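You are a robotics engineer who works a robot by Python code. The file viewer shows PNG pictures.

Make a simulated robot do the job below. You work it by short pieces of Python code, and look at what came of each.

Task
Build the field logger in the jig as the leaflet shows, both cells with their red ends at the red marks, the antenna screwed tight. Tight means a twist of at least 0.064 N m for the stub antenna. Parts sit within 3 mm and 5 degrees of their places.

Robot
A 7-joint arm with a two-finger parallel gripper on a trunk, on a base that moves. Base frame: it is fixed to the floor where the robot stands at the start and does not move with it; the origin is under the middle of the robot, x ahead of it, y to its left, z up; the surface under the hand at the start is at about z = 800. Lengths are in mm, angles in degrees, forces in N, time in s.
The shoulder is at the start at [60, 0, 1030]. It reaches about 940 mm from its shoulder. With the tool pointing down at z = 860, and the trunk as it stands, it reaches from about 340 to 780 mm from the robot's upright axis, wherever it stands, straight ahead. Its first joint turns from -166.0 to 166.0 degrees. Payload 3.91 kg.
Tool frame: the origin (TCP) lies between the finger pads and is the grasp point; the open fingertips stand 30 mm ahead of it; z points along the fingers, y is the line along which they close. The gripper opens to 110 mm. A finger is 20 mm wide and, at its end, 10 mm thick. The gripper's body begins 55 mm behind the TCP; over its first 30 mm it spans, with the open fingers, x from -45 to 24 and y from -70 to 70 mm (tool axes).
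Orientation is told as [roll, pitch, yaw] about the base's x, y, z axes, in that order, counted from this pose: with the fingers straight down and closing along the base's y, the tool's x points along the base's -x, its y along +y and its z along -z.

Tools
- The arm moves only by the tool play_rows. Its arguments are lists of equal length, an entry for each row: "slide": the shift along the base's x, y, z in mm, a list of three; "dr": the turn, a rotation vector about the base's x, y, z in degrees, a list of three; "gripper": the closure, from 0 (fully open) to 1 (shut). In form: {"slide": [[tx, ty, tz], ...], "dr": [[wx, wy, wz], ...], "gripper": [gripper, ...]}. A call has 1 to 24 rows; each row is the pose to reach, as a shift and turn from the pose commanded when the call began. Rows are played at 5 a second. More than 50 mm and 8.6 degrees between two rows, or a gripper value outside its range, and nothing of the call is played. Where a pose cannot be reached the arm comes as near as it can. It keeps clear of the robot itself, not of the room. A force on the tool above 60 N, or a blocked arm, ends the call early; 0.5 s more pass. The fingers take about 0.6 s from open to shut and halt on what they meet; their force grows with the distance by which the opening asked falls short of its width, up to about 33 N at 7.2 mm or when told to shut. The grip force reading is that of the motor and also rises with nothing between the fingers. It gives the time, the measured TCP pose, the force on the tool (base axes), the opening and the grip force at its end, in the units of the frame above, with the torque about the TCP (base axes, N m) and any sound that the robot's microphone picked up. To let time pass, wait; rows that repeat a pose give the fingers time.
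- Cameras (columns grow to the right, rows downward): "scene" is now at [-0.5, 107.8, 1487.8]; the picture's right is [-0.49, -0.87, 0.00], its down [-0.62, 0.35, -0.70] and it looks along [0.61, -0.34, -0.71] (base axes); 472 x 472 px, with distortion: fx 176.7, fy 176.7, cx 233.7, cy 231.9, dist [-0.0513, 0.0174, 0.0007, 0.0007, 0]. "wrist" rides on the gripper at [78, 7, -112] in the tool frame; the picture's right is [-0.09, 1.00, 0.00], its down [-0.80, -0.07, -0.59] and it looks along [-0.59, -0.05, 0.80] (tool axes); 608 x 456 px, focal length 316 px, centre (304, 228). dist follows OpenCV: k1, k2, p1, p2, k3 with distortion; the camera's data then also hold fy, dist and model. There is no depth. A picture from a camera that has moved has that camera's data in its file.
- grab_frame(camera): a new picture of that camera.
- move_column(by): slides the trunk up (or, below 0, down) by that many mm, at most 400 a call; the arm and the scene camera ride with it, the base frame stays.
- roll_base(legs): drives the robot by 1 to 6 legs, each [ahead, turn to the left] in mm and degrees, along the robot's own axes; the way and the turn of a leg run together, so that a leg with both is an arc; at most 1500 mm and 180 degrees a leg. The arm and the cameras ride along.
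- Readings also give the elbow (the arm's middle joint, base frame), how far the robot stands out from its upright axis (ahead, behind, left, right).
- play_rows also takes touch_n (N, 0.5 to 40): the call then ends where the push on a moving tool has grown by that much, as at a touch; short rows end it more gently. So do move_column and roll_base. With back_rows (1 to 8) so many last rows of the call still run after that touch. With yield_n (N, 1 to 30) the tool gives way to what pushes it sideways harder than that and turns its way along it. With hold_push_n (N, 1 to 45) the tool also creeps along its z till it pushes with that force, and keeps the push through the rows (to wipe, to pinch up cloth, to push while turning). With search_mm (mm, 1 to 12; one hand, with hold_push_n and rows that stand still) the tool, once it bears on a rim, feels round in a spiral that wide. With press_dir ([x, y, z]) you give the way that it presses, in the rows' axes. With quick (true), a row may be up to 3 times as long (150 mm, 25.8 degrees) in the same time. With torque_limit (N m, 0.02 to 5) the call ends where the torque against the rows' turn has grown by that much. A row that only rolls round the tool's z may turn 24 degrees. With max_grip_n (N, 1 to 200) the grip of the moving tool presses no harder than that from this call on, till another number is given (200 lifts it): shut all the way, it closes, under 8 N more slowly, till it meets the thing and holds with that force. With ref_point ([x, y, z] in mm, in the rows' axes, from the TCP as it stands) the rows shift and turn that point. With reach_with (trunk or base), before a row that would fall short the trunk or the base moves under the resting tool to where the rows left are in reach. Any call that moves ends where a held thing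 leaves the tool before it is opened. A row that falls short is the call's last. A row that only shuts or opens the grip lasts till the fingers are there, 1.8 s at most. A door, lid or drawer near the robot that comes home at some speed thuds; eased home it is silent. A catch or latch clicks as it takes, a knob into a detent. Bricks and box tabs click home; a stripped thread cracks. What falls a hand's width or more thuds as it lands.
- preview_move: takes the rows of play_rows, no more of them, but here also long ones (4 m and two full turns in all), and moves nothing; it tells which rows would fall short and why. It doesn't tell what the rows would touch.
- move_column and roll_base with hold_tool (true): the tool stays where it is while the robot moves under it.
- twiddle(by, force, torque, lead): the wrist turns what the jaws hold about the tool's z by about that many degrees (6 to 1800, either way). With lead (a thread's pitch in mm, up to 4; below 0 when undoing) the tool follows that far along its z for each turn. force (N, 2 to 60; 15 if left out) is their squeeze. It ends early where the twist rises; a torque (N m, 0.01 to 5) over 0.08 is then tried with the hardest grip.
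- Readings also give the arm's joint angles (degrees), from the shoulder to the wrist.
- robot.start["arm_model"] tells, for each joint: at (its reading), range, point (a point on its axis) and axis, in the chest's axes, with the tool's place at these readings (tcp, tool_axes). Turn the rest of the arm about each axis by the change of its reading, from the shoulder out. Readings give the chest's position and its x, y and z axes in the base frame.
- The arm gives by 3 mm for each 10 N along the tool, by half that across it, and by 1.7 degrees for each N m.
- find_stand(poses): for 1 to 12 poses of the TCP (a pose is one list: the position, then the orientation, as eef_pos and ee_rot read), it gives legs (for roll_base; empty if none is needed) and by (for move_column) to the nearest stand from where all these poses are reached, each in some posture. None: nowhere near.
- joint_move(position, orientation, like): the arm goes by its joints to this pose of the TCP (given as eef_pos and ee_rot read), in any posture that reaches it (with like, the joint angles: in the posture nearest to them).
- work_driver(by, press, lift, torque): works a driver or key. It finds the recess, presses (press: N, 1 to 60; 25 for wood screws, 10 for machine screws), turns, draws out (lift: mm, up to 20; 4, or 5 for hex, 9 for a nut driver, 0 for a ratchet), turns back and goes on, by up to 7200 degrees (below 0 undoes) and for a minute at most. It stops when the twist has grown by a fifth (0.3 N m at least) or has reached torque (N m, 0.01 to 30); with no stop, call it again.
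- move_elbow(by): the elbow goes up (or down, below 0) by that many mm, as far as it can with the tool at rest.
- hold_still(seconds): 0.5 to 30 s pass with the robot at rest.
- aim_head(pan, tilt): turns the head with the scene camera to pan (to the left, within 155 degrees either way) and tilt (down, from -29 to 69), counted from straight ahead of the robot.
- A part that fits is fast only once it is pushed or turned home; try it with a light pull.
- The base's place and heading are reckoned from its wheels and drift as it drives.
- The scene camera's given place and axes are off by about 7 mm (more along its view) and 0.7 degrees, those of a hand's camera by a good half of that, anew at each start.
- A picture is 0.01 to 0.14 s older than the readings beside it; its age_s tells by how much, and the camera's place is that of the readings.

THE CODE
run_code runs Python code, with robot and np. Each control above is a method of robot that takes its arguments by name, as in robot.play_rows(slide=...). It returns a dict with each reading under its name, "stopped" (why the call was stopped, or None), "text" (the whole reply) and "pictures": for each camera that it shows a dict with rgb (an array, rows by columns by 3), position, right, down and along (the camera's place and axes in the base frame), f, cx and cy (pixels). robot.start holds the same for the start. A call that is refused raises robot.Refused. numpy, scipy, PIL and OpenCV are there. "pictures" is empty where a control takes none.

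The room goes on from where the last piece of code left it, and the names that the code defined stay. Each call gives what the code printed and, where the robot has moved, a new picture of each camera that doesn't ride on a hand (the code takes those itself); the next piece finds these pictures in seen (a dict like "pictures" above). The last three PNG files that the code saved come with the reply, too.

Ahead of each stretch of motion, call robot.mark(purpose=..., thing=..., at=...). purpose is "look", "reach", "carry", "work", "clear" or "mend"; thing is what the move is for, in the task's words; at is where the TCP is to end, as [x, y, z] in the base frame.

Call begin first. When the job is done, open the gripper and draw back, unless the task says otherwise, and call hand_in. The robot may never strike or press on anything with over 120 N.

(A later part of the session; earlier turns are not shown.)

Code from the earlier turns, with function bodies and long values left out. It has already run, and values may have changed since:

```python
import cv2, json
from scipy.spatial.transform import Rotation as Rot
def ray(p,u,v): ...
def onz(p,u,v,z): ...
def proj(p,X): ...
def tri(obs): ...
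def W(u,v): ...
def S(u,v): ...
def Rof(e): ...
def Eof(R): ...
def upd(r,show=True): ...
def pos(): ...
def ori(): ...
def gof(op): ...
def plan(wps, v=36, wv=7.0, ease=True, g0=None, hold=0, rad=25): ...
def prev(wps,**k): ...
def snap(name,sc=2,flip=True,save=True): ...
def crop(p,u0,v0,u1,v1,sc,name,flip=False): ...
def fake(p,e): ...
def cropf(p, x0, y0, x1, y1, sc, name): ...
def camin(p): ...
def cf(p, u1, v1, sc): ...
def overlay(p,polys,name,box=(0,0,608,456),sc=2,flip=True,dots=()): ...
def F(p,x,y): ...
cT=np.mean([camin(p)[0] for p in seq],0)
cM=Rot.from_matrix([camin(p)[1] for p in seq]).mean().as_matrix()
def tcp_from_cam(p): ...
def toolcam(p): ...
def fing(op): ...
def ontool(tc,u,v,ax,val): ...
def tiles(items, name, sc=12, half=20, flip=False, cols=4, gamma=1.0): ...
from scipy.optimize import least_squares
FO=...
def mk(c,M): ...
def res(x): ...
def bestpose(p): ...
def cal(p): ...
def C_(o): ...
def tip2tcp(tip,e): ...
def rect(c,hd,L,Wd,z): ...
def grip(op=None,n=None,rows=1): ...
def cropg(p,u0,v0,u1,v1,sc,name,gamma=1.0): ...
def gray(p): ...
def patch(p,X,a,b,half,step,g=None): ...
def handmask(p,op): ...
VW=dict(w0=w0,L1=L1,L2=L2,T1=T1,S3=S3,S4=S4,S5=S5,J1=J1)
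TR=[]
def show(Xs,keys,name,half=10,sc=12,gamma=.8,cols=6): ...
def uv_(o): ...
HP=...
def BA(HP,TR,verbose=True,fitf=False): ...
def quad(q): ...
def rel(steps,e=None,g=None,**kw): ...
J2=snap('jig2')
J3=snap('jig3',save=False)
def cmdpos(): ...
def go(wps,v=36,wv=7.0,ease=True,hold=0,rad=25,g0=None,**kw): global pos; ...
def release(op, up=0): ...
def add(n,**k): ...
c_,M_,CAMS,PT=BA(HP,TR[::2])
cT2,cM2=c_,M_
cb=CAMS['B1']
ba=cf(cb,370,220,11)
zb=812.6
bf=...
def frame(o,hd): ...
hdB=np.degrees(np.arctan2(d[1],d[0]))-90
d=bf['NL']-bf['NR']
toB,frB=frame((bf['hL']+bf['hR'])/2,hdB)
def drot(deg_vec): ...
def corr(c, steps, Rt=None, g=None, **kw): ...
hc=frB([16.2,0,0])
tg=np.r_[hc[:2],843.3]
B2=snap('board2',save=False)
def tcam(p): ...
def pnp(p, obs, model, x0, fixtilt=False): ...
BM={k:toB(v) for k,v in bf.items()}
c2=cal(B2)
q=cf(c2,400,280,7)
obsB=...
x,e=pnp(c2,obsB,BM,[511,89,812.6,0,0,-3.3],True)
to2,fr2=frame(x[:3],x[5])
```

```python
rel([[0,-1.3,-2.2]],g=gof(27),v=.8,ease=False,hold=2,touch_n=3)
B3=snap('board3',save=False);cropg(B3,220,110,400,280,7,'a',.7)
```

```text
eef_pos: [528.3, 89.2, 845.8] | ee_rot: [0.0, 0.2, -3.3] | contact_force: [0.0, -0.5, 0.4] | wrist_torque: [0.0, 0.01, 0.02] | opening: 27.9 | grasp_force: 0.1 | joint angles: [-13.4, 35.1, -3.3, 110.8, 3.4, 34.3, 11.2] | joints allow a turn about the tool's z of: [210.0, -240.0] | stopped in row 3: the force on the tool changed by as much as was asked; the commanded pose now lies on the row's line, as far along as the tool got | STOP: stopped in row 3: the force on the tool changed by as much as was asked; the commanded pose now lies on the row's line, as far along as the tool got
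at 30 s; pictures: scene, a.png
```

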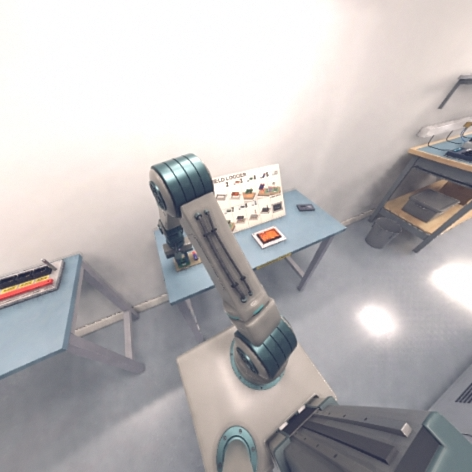

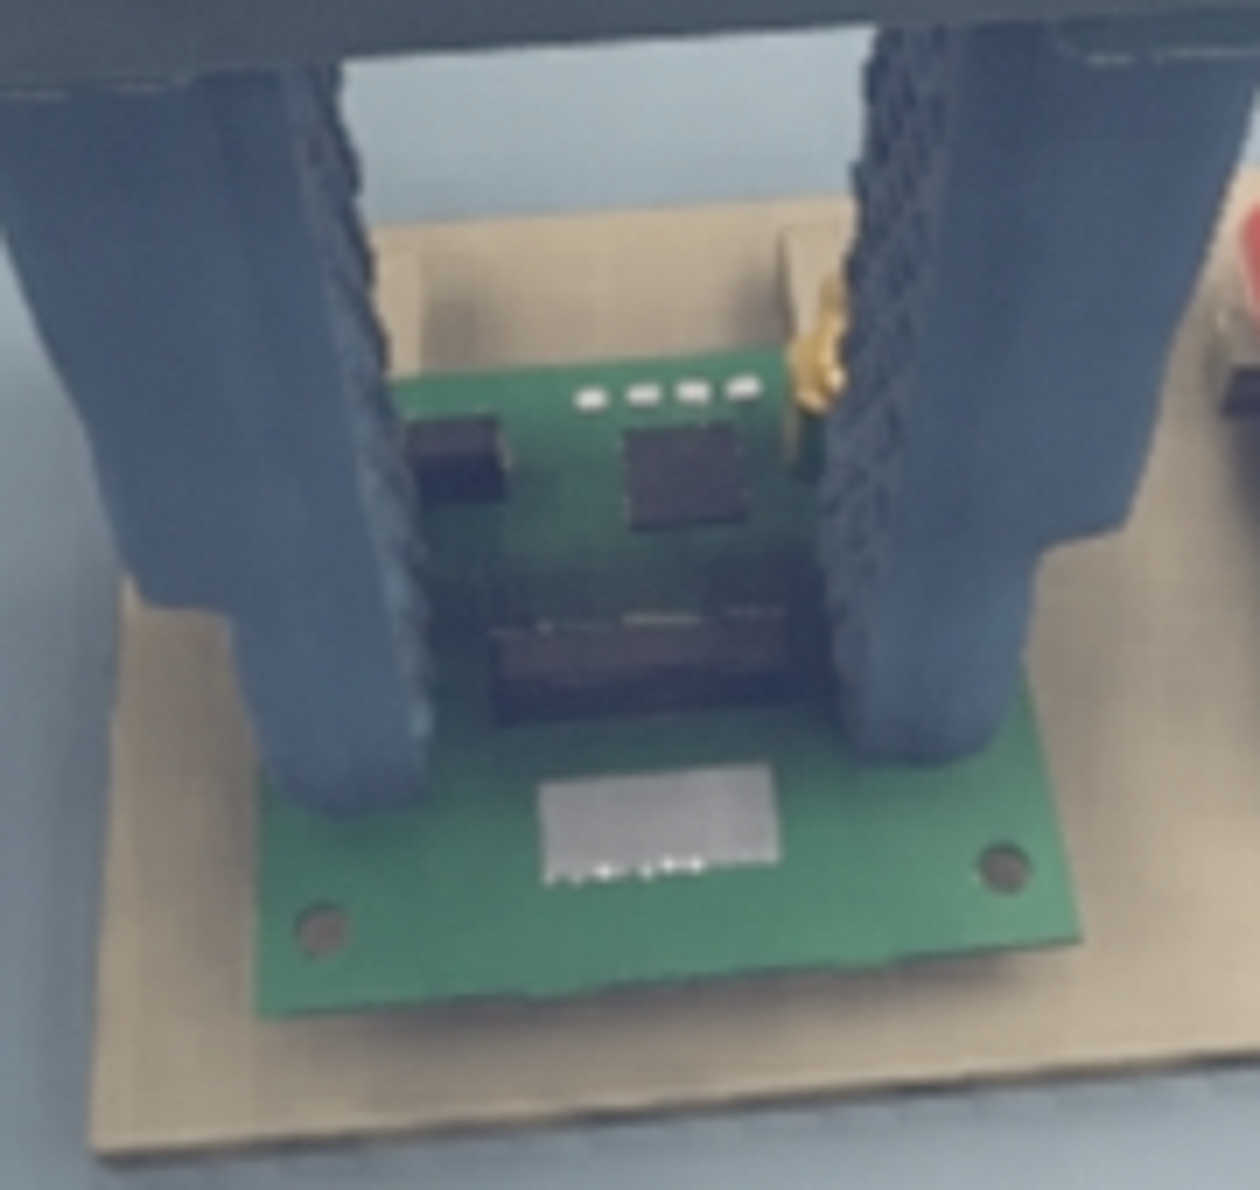

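```python
TIP=33.0
grip(n=25)
B4=snap('board4',save=False);cropg(B4,220,110,400,280,7,'a',.7)
```

```text
eef_pos: [528.3, 89.3, 845.9] | ee_rot: [0.0, 0.2, -3.3] | contact_force: [-0.3, 0.7, 0.3] | mean force: [0.0, -0.28, 0.32] | wrist_torque: [-0.04, 0.02, -0.01] | opening: 20.9 | grasp_force: 22.5 | joint angles: [-13.4, 35.1, -3.3, 110.7, 3.4, 34.4, 11.2] | joints allow a turn about the tool's z of: [210.0, -240.0] | STOP: None
at 31 s; pictures: scene, a.png
```

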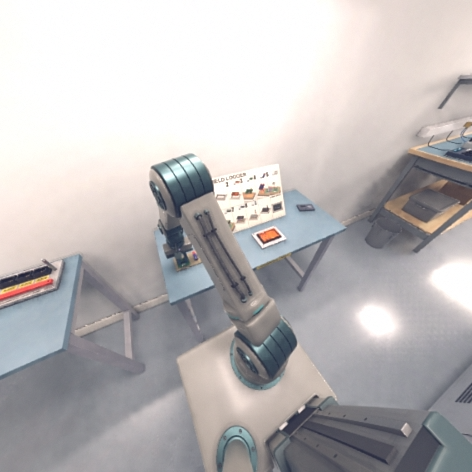

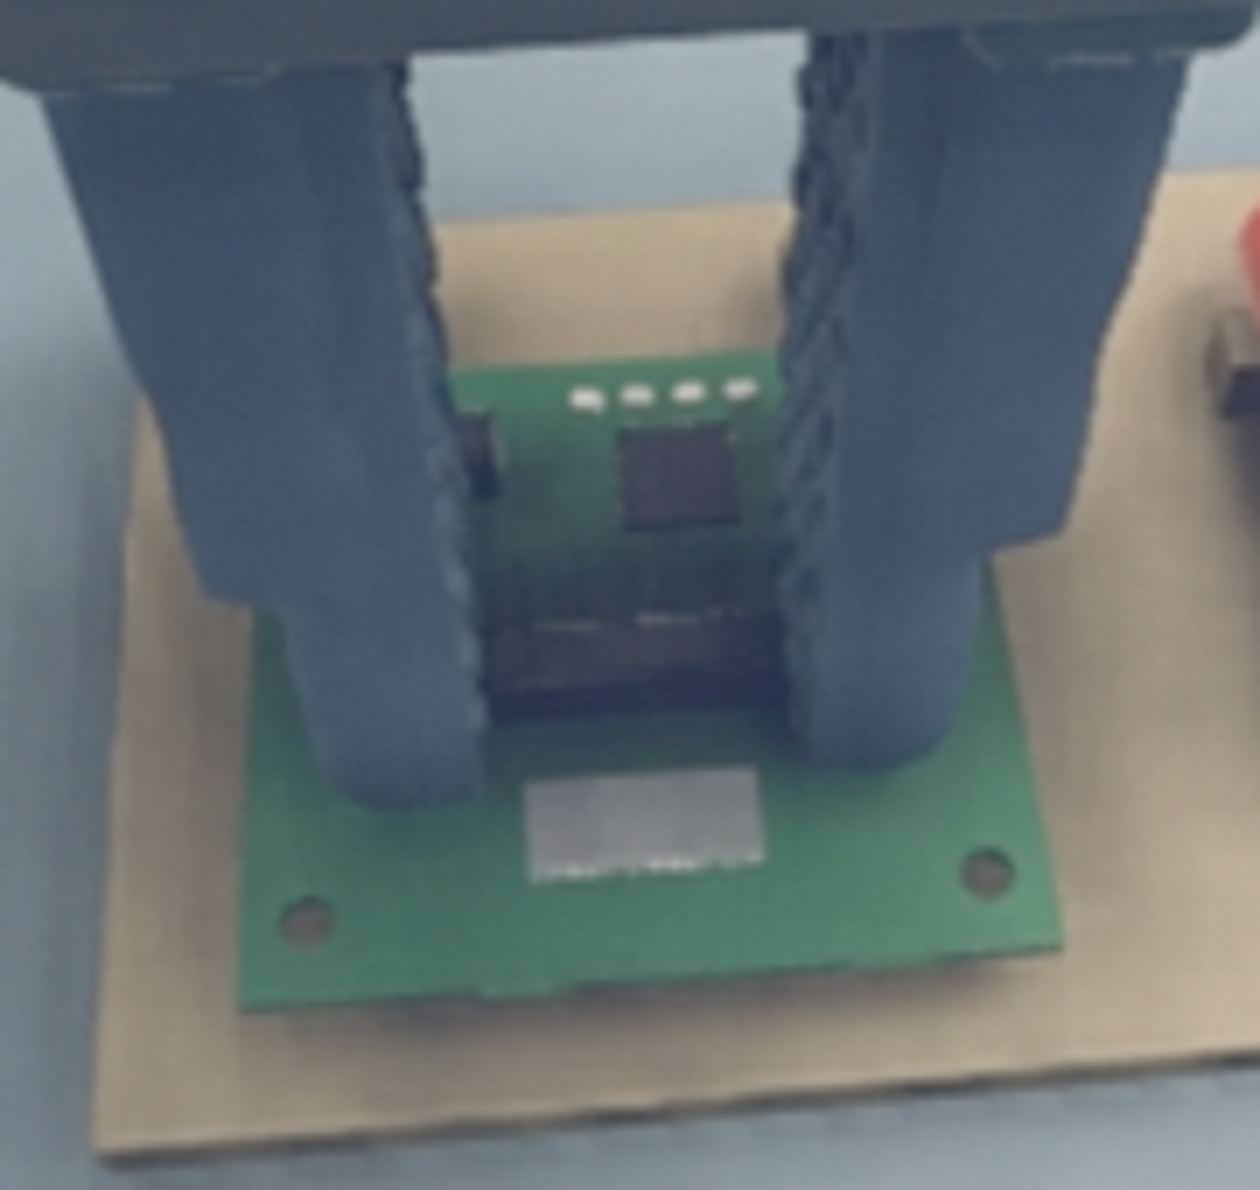

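```python
robot.mark(purpose='carry',thing='circuit board onto the posts in the shell',at=[469.6,-380,851.6])
p0=pos()
go([(p0+[0,0,40],None),([505,-40,915],None),([478,-300,912],None),([469.6,-380,876],[0,0,-2.7])],rad=25)
P1=snap('pcb1');cropg(P1,220,70,440,280,6,'a',.7)
```

```text
eef_pos: [466.0, -379.3, 876.6] | ee_rot: [0.0, -0.3, -2.7] | contact_force: [0.2, 0.1, -0.5] | wrist_torque: [0.0, 0.01, 0.01] | opening: 20.9 | grasp_force: 22.7 | joint angles: [38.4, 40.8, -6.6, 92.9, 6.1, 46.5, -44.8] | joints allow a turn about the tool's z of: [250.0, -170.0] | STOP: None
at 35 s; pictures: scene, pcb1.png, a.png
```

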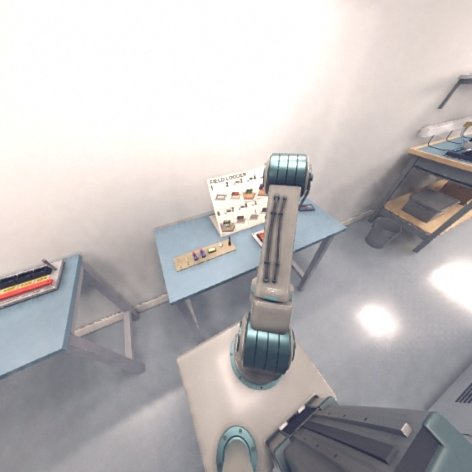

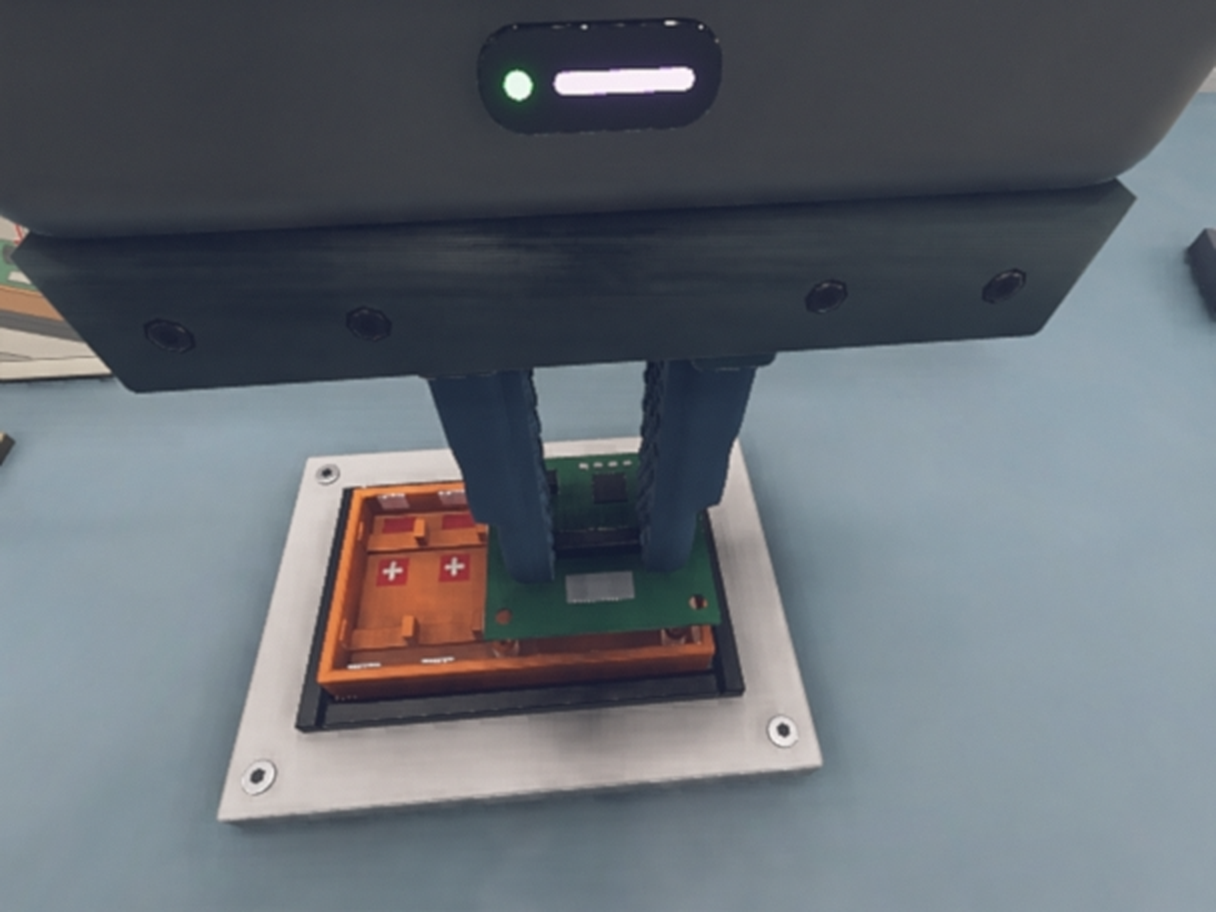

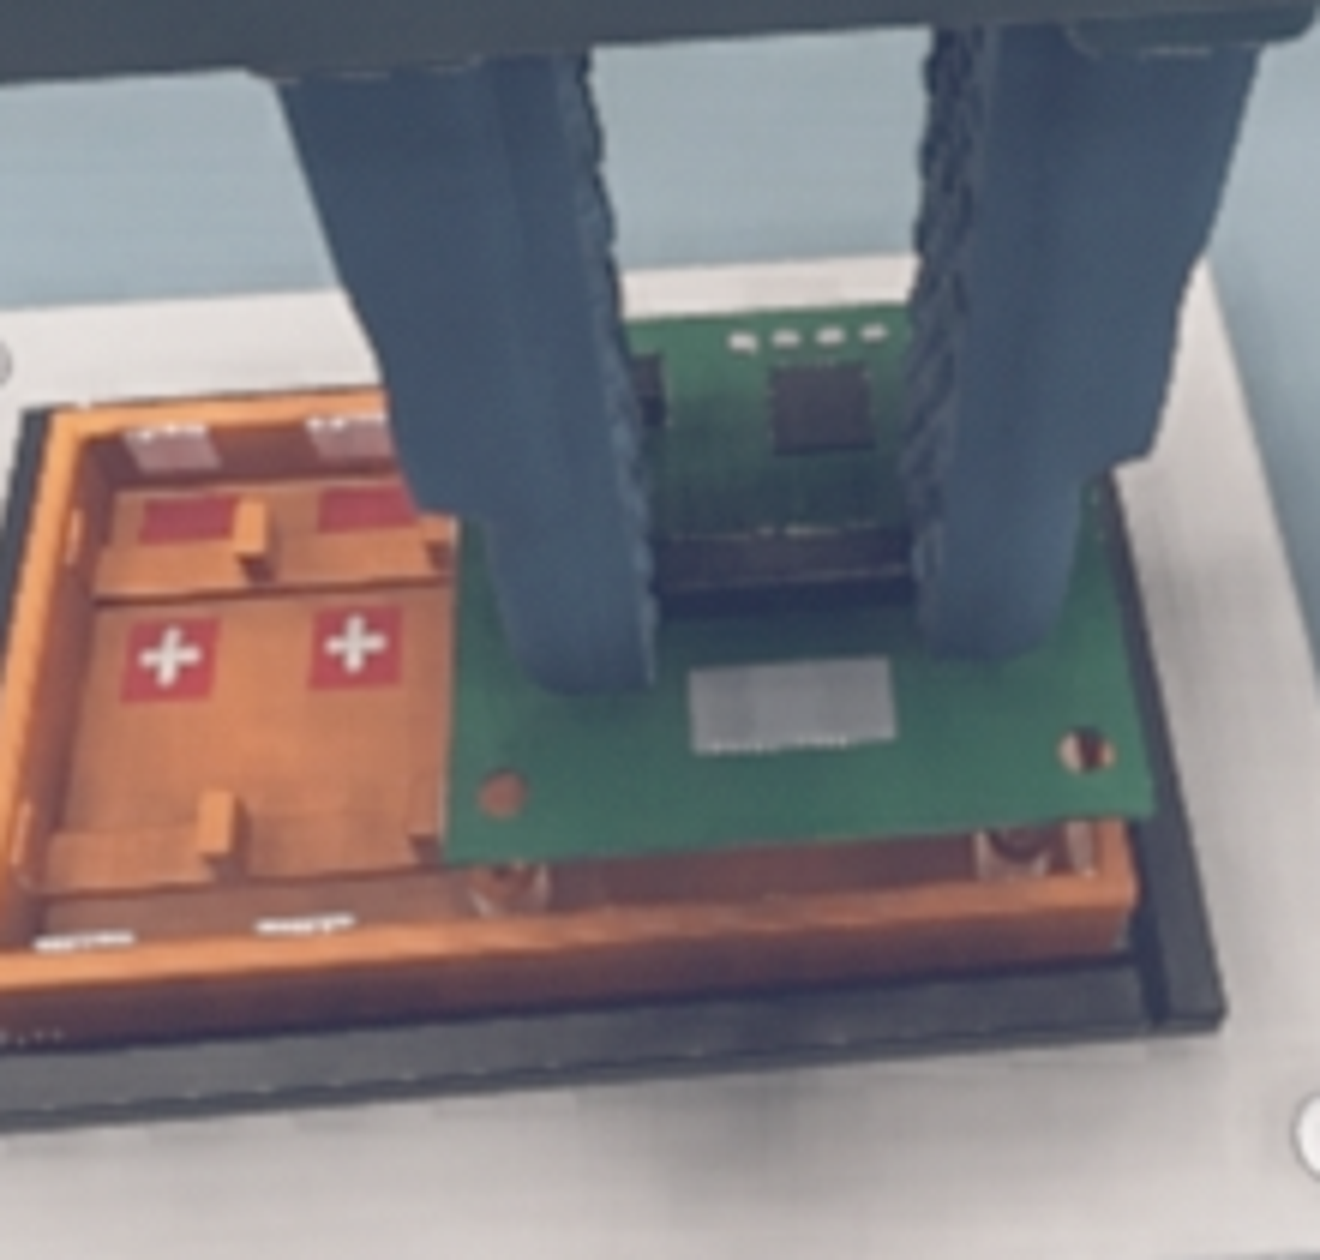

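```python
cropg(P1,325,95,460,220,10,'a',.7)
cropg(P1,225,100,375,160,10,'b',.6)
cropg(P1,185,35,510,240,4,'c',.9)
```

```text
at 35 s; pictures: a.png, b.png, c.png
```

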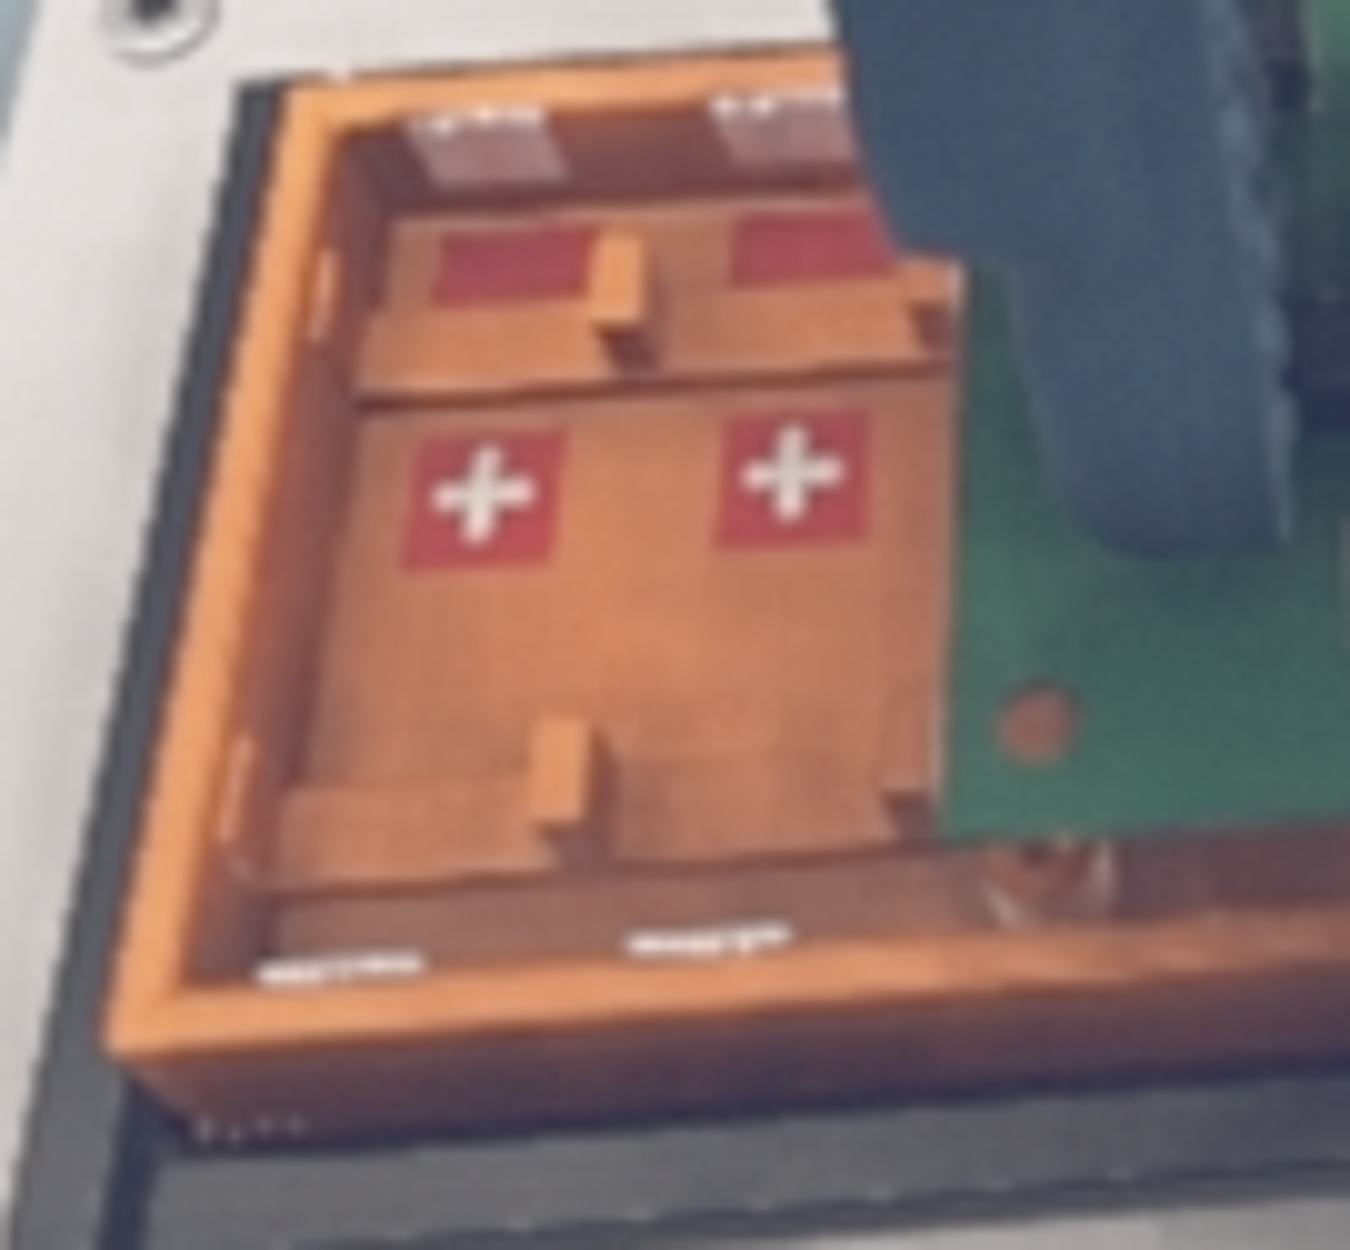

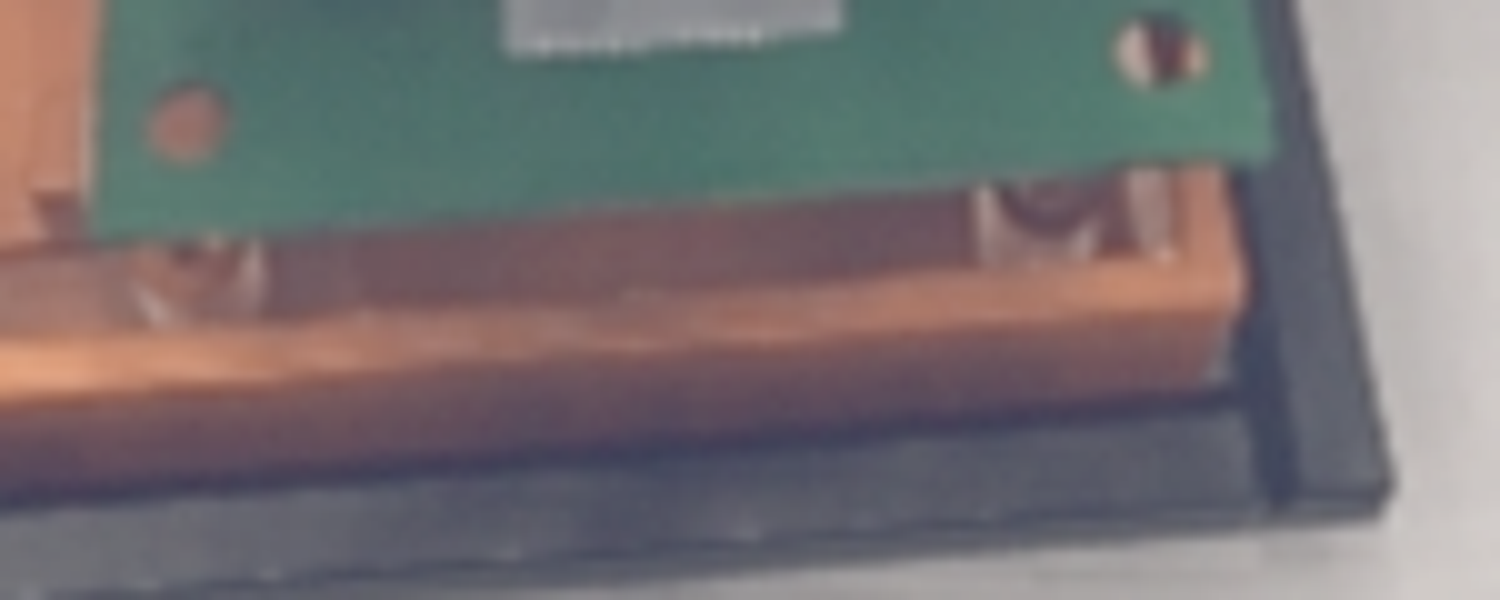

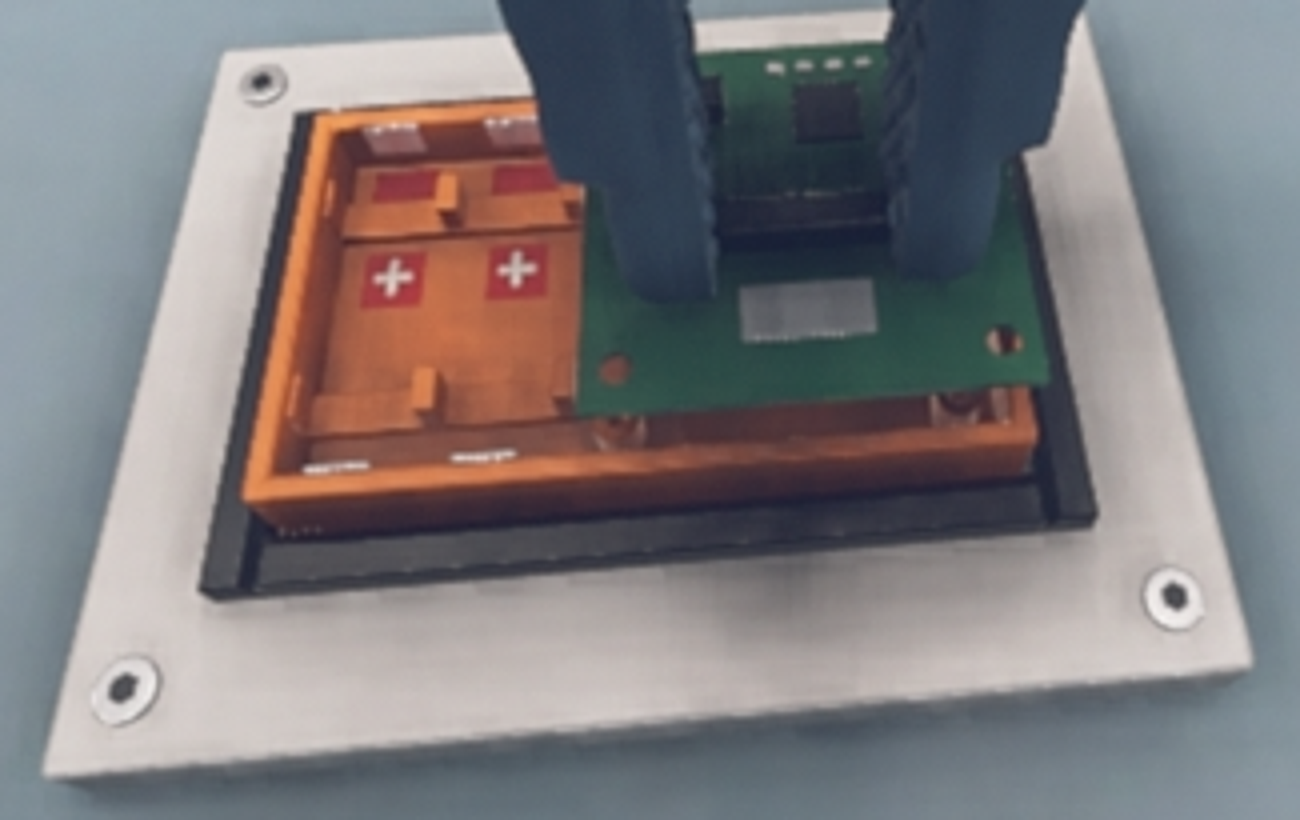

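```python
VW['P1']=P1;VW['J3']=J3;VW['J2']=J2
pa=cf(P1,460,220,10);pb=cf(P1,375,160,10);pc=cf(P1,510,240,4);ja=cf(J3,420,290,6)
def more(n,**k): HP[n].update({kk:uv_(v) for kk,v in k.items()})
more('sFL',P1=pc(261,81),J3=ja(42,1327));more('sNL',P1=pc(123,689),J3=F(J3,835,732));more('sNR',P1=pc(1176,596));more('cFL',P1=pc(224,52));more('cNL',P1=pc(42,777));more('cNR',P1=pc(1253,665))
add('rFL',P1=pa(288,85),J3=ja(275,995));add('rNL',P1=pa(105,1056),J3=ja(1105,925));add('rNR',P1=pb(1250,308),J3=ja(885,82))
add('iFL',P1=pa(338,128),J3=ja(325,952));add('iNL',P1=pa(183,990),J3=ja(1058,890))
add('m1',P1=pa(484,495),J3=ja(601,900));add('m2',P1=pa(793,474),J3=ja(590,706))
add('divF',P1=pa(617,277),J3=ja(477,741));add('divN',P1=pa(560,770),J3=ja(862,709))
add('fNL',P1=pc(214,602),J3=ja(1212,1092))
# poses are noisier than first assumed
import inspect
src=inspect.getsource(BA) if False else None
def BA(HP,TR,verbose=True,sp=.75,names=None):
    keys=sorted({k for t in list(HP.values())+TR for k in t});bp={k:bestpose(VW[k]) for k in keys}
    tracks=list(HP.values())+TR;sig=[.5]*len(HP)+[.35]*len(TR)
    X0=np.array([tri([(cal(VW[k]),*uv) for k,uv in t.items()])[0] for t in tracks]);nk=len(keys)
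    idx={k:[i for i,t in enumerate(tracks) if k in t] for k in keys};obs={k:np.array([tracks[i][k] for i in idx[k]]) for k in keys};sg={k:np.array([sig[i] for i in idx[k]])[:,None] for k in keys}
    def un(x):
        c=cT+x[:3];M=Rot.from_rotvec(np.radians(x[3:6])).as_matrix()@cM;cams={}
        for i,k in enumerate(keys):
            d=x[7+6*i:13+6*i];R=Rot.from_rotvec(np.radians(d[3:])).as_matrix()@bp[k][1];t=bp[k][0]+d[:3];cams[k]=mk(t+R@c,R@M);cams[k].update(tcp=t,R=R,rgb=VW[k]['rgb'])
        return c,M,cams,x[7+6*nk:].reshape(-1,3)
    def res(x):
        c,M,cams,X=un(x);tc=mk(c,M)
        r=[np.ravel((proj(tc,np.array([a for a,b in FO])*[x[6]/10,1,1])-[b for a,b in FO])/.3),x[:3]/3,x[3:6]/.35,[(x[6]-10)/.5],(x[7:7+6*nk].reshape(-1,6)/[sp,sp,sp,.1,.1,.1]).ravel()]
        for k in keys: r.append(((proj(cams[k],X[idx[k]])-obs[k])/sg[k]).ravel())
        return np.concatenate(r)
    s=least_squares(res,np.r_[np.zeros(6),10,np.zeros(6*nk),X0.ravel()],loss='soft_l1',f_scale=2)
    c,M,cams,X=un(s.x)
    if verbose:
        print('mount',c,s.x[3:7],'cost',s.cost,len(s.fun),'finger',np.abs(s.fun[:16]).max()*.3)
        for i,k in enumerate(keys): print(k,s.x[7+6*i:13+6*i],'rms',np.sqrt(np.mean((proj(cams[k],X[idx[k]])-obs[k])**2)).round(2))
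        for n,x in zip(HP,X):
            if names is None or n in names: print(n,x)
    return c,M,cams,dict(zip(HP,X))
c_,M_,CAMS,PT=BA(HP,TR[::2],names='sFL sNL sNR sFR cFL cNL cNR rFL rNL rNR iFL iNL m1 m2 divF divN fNL hL hR dot1 hdr'.split())
```

```text
mount [  75.91    4.37 -107.81] [ 0.09 -0.1   0.27  9.29] cost 25.62769716158799 419 finger 0.6454913101336502
B1 [ 0.26 -0.68 -0.07  0.   -0.   -0.07] rms 0.1
J1 [ 0.16  1.27 -0.34  0.   -0.01  0.  ] rms 0.12
J3 [0.25 0.84 0.51 0.   0.02 0.07] rms 0.18
L1 [-0.39  0.16  0.08 -0.    0.03  0.05] rms 0.05
L2 [-0.3  -0.21 -0.27  0.02  0.02 -0.03] rms 0.09
P1 [-0.01 -0.31 -0.82 -0.01 -0.01 -0.04] rms 0.15
S3 [ 0.55 -0.25  0.28 -0.03 -0.01  0.06] rms 0.22
S4 [ 0.15 -0.21 -0.06  0.01  0.   -0.  ] rms 0.15
S5 [-0.46  0.57 -0.4   0.01 -0.   -0.03] rms 0.13
T1 [-0.08 -0.72  0.27 -0.07  0.    0.02] rms 0.13
w0 [-0.14 -0.17  0.85 -0.03 -0.02  0.04] rms 0.16
sFL [ 525.   -296.81  810.81]
sNL [ 433.05 -291.22  810.48]
sFR [ 516.42 -426.77  812.71]
sNR [ 425.21 -423.51  810.26]
cNL [ 424.8  -282.3   808.33]
cNR [ 416.21 -431.18  808.68]
cFL [ 534.33 -288.42  808.05]
dot1 [553.21  89.08 813.12]
hdr [528.56  88.55 817.39]
hL [512.74 112.26 813.89]
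hR [510.37  66.56 812.99]
rFL [ 507.29 -311.42  824.05]
rNL [ 449.54 -307.92  823.43]
rNR [ 443.17 -408.25  822.08]
iFL [ 503.99 -314.45  823.46]
iNL [ 452.18 -311.23  823.35]
m1 [ 484.18 -321.44  812.53]
m2 [ 483.04 -339.57  812.42]
divF [ 492.27 -331.12  821.98]
divN [ 462.21 -329.28  821.94]
fNL [ 441.86 -300.57  810.04]
at 35 s; pictures: none, as the robot has not moved
```

```python
cT2,cM2=c_,M_
cp=CAMS['P1'];cj3=CAMS['J3'];ja=cf(cj3,420,290,6);pb=cf(cp,375,160,10);pa=cf(cp,460,220,10)
for n,o in dict(postNL=[ja(877,490),pb(195,257)],postNR=[ja(811,163),pb(1052,190)]).items(): print(n,tri(o))
for z in(817,818,819):
    print(z,[onz(*ja(*xy),z) for xy in[(877,490),(811,163),(425,522),(430,184)]],onz(*pb(195,257),z),onz(*pb(1052,190),z))
print('post feet',onz(*ja(809,203),812.4),onz(*ja(434,226),812.4),'pin tip',[onz(*ja(812,125),z) for z in(821,822,823)])
q=cf(cp,440,280,6)
obsP=dict(hL=pb(189,123),hR=pb(1162,52),NL=pb(90,238),NR=pb(1277,155),d1=q(742,342),d2=q(787,338),d3=q(831,335),d4=q(874,332),chip=q(822,406))
x,e=pnp(cp,obsP,BM,[453,-379,843,0,0,-3.3],True);print(x,e,cp['tcp'],Eof(cp['R']));print(pnp(cp,obsP,BM,[453,-379,843,0,0,-3.3]))
to2,fr2=frame(x[:3],x[5]);print(fr2(BM['hL']),fr2(BM['hR']),to2(cp['tcp']))
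d=PT['rNL']-PT['rNR'];print(np.degrees(np.arctan2(d[1],d[0]))-90);d=PT['rFL']-PT['rNL'];print(np.degrees(np.arctan2(d[1],d[0])))
```

```text
postNL (array([ 455.29, -354.19,  818.35]), [array([-0.3, -0.2]), array([-0.2,  0.4])])
postNR (array([ 452.42, -400.19,  818.34]), [array([-0.1, -0. ]), array([-0. ,  0.1])])
817 [array([ 455.11, -355.46,  817.  ]), array([ 452.1 , -401.85,  817.  ]), array([ 495.52, -358.18,  817.  ]), array([ 492.64, -405.01,  817.  ])] [ 455.63 -353.94  817.  ] [ 452.86 -400.38  817.  ]
818 [array([ 455.35, -354.63,  818.  ]), array([ 452.37, -400.65,  818.  ]), array([ 495.45, -357.32,  818.  ]), array([ 492.59, -403.79,  818.  ])] [ 455.24 -354.05  818.  ] [ 452.49 -400.21  818.  ]
819 [array([ 455.59, -353.79,  819.  ]), array([ 452.63, -399.45,  819.  ]), array([ 495.38, -356.46,  819.  ]), array([ 492.55, -402.56,  819.  ])] [ 454.85 -354.16  819.  ] [ 452.11 -400.04  819.  ]
post feet [ 452.39 -400.7   812.4 ] [ 492.8  -403.53  812.4 ] pin tip [array([ 451.84, -403.26,  821.  ]), array([ 452.12, -402.01,  822.  ]), array([ 452.4 , -400.77,  823.  ])]
[ 450.49 -379.7   843.32    0.     -0.     -3.64] 0.7134924532267064 [ 466.96 -380.6   875.79] [-0.08 -0.27 -2.81]
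(array([ 450.72, -379.81,  842.48,    0.76,   -1.14,   -3.48]), np.float64(0.2977849064756697))
[ 451.94 -356.76  843.32] [ 449.03 -402.65  843.32] [16.5   0.15 32.47]
-3.6325094014171526
-3.4627408096692016
at 35 s; pictures: none, as the robot has not moved
```

```python
rel([[3.3,2.45,-15]],v=5)
P2=snap('pcb2',save=False);cropg(P2,225,100,375,200,10,'a',.6);cropg(P2,180,35,520,260,4,'c',.9)
```

```text
eef_pos: [472.4, -377.6, 862.0] | ee_rot: [-0.1, -0.3, -2.7] | contact_force: [-0.1, 0.2, -1.4] | wrist_torque: [0.0, -0.04, -0.01] | opening: 20.9 | grasp_force: 22.3 | joint angles: [38.0, 42.3, -6.4, 92.7, 6.2, 45.2, -44.4] | joints allow a turn about the tool's z of: [250.0, -170.0] | STOP: None
at 36 s; pictures: scene, a.png, c.png
```

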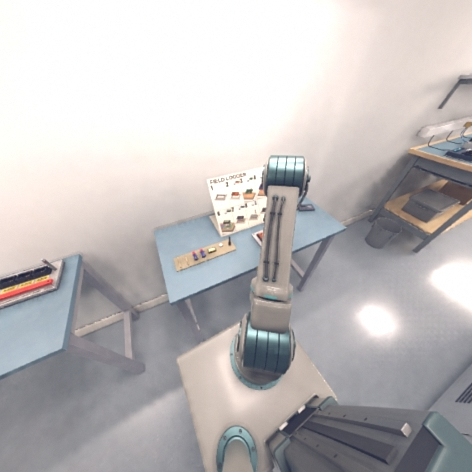

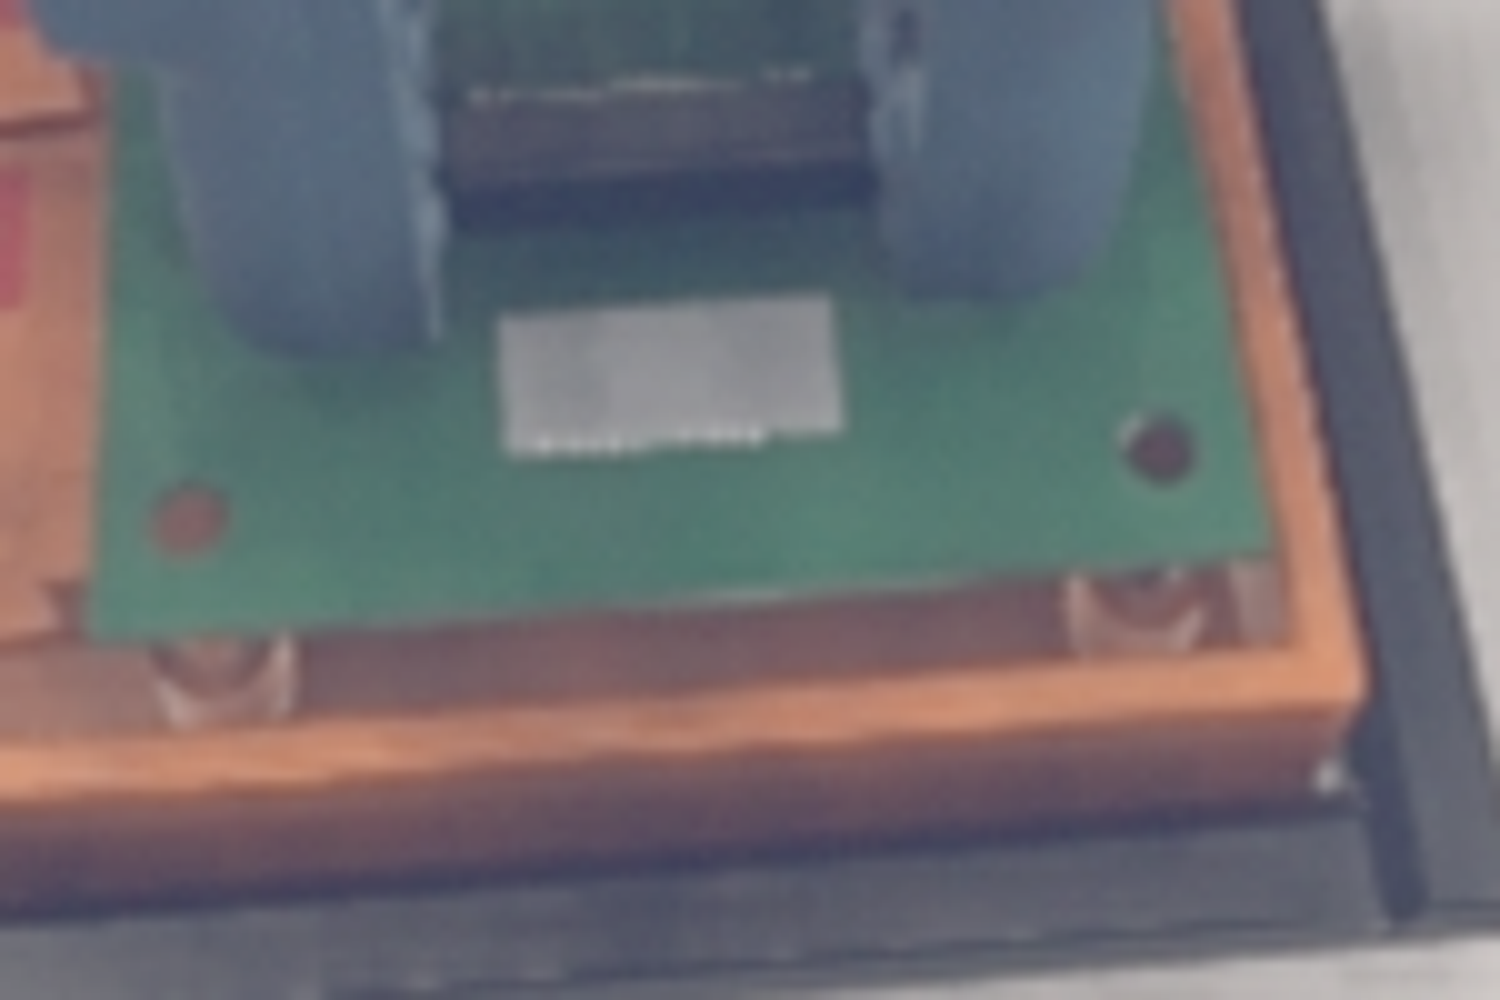

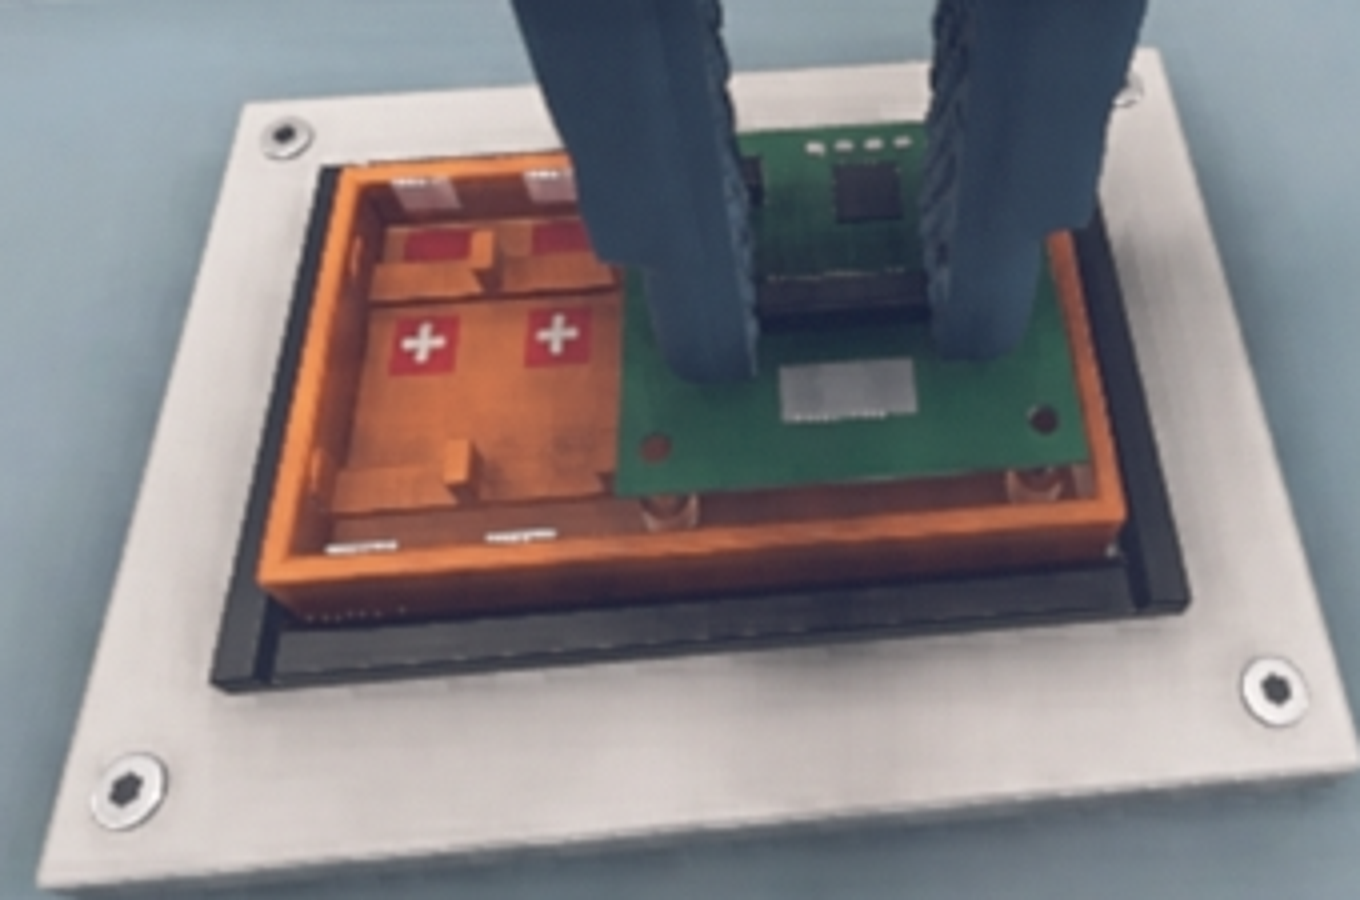

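```python
def localize(p,obs,P=None,sp=1.0):
    P=PT if P is None else P
    t0,R0_=bestpose(p);X=np.array([P[k] for k in obs]);uv=np.array([uv_(o) for o in obs.values()])
    def cam(x):
        R=Rot.from_rotvec(np.radians(x[3:])).as_matrix()@R0_;t=t0+x[:3];q=mk(t+R@cT2,R@cM2);q.update(tcp=t,R=R,rgb=p['rgb']);return q
    s=least_squares(lambda x:np.r_[((proj(cam(x),X)-uv)/.35).ravel(),x[:3]/sp,x[3:]/.1],np.zeros(6))
    q=cam(s.x);print('loc',s.x,'max px',np.abs(proj(q,X)-uv).max().round(2),'tcp',q['tcp'],Eof(q['R']));return q
def screw(p,uv,r=6):
    g=gray(p);u,v=uv
    for it in range(4):
        u0,v0=int(round(u)),int(round(v));rr=r if it==0 else 4
        w=g[v0-rr:v0+rr+1,u0-rr:u0+rr+1];th=(w.min()+np.percentile(w,80))/2;m=np.clip(th-w,0,None)
        V,U=np.mgrid[v0-rr:v0+rr+1,u0-rr:u0+rr+1];u=(m*U).sum()/m.sum();v=(m*V).sum()/m.sum()
    return (p,u,v)
def screws(p,names=('sFL','sNL','sNR')):
    c=cal(p);return {k:screw(p,proj(c,PT[k])[0]) for k in names}
pc=cf(P2,520,260,4);pb=cf(P2,375,200,10)
o=screws(P2);print({k:uv_(v) for k,v in o.items()},uv_(pc(285,133)),uv_(pc(126,790)),uv_(pc(1276,689)))
o.update(m1=pc(423,343),m2=pc(557,333),rNL=pc(257,585),rFL=pc(345,168))
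c=localize(P2,o)
pb=cf(c,375,200,10);pc=cf(c,520,260,4)
obsP=dict(hL=pb(190,521),hR=pb(1160,450),NL=pb(88,638),NR=pb(1277,553),d1=pc(815,148),d2=pc(844,146),d3=pc(874,143),d4=pc(903,141),chip=pc(867,191))
for ft in(True,False):
    x,e=pnp(c,obsP,BM,[453,-379,828,0,0,-3.3],ft);print(x,e)
    to2,fr2=frame(x[:3],x[5]);print(fr2(BM['hL']),fr2(BM['hR']))
print(onz(*pb(222,652),818.3),onz(*pb(1137,580),818.3))
```

```text
{'sFL': (np.float64(448.3015616585892), np.float64(225.84114162627895)), 'sNL': (np.float64(488.09715210972473), np.float64(62.03157443566053)), 'sNR': (np.float64(200.3606156965759), np.float64(87.11221715286419))} (448.25, 226.25) (488.0, 62.0) (200.5, 87.25)
loc [-0.15 -0.48  0.1  -0.02 -0.05  0.03] max px 1.04 tcp [ 472.06 -377.9   862.15] [-0.07 -0.3  -2.73]
[ 455.69 -377.    829.58    0.     -0.     -3.55] 0.6420959431767415
[ 457.11 -354.05  829.58] [ 454.27 -399.95  829.58]
[ 455.91 -377.06  828.81    0.4    -0.99   -3.47] 0.31682332142645464
[ 457.3  -354.12  828.81] [ 454.52 -400.01  828.81]
[ 454.96 -354.23  818.3 ] [ 452.35 -399.47  818.3 ]
at 36 s; pictures: none, as the robot has not moved
```

```python
rel([[-2.0,0,-3.3]],v=1.5,ease=False,touch_n=3)
def track(p_from,c_from,p_to,names,P=None,half=9,step=.45,n=np.array([0,0,1.])):
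    # follow horizontal features from one picture into the next
    P=PT if P is None else P;out={};c=cal(p_to);a=np.array([1.,0,0]);b=np.array([0,1.,0]);g0=gray(p_from);g1=gray(p_to);S=12
    for k in names:
        X=P[k];t,_=patch(c_from,X,a,b,half,step,g0);s_,_=patch(c,X,a,b,half+S,step,g1)
        R=cv2.matchTemplate(s_,t,cv2.TM_CCOEFF_NORMED);i,j=np.unravel_index(R.argmax(),R.shape)
        if R.max()<.8 or min(i,j)<1 or max(i,j)>2*S-1: print('lost',k,R.max());continue
        dj=(R[i,j+1]-R[i,j-1])/2/(2*R[i,j]-R[i,j+1]-R[i,j-1]);di=(R[i+1,j]-R[i-1,j])/2/(2*R[i,j]-R[i+1,j]-R[i-1,j])
        out[k]=(p_to,*proj(c,X+(j+dj-S)*step*a+(i+di-S)*step*b)[0])
    return out
cP2=c;xP2=x.copy()
P3=snap('pcb3',save=False)
NM=['sFL','sNL','sNR','m1','m2','cNL','cFL']
c=localize(P3,track(P2,cP2,P3,NM))
def carry(c0,c1,X): return c1['tcp']+c1['R']@c0['R'].T@(np.array(X)-c0['tcp'])
hl,hr=fr2(BM['hL']),fr2(BM['hR'])
print(carry(cP2,c,hl),carry(cP2,c,hr))
cropg(P3,225,100,375,200,10,'a',.6)
```

```text
eef_pos: [470.7, -377.8, 859.5] | ee_rot: [-0.1, -0.3, -2.7] | contact_force: [0.2, 0.8, 0.0] | wrist_torque: [0.02, -0.01, 0.0] | opening: 20.9 | grasp_force: 22.2 | joint angles: [38.2, 42.5, -6.4, 93.0, 6.3, 44.7, -44.6] | joints allow a turn about the tool's z of: [250.0, -170.0] | STOP: None
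loc [-1.01 -0.31 -0.02  0.   -0.01  0.01] max px 0.09 tcp [ 470.27 -378.55  858.96] [-0.11 -0.24 -2.76]
[ 455.48 -354.78  825.62] [ 452.68 -400.67  825.65]
at 37 s; pictures: scene, a.png
```

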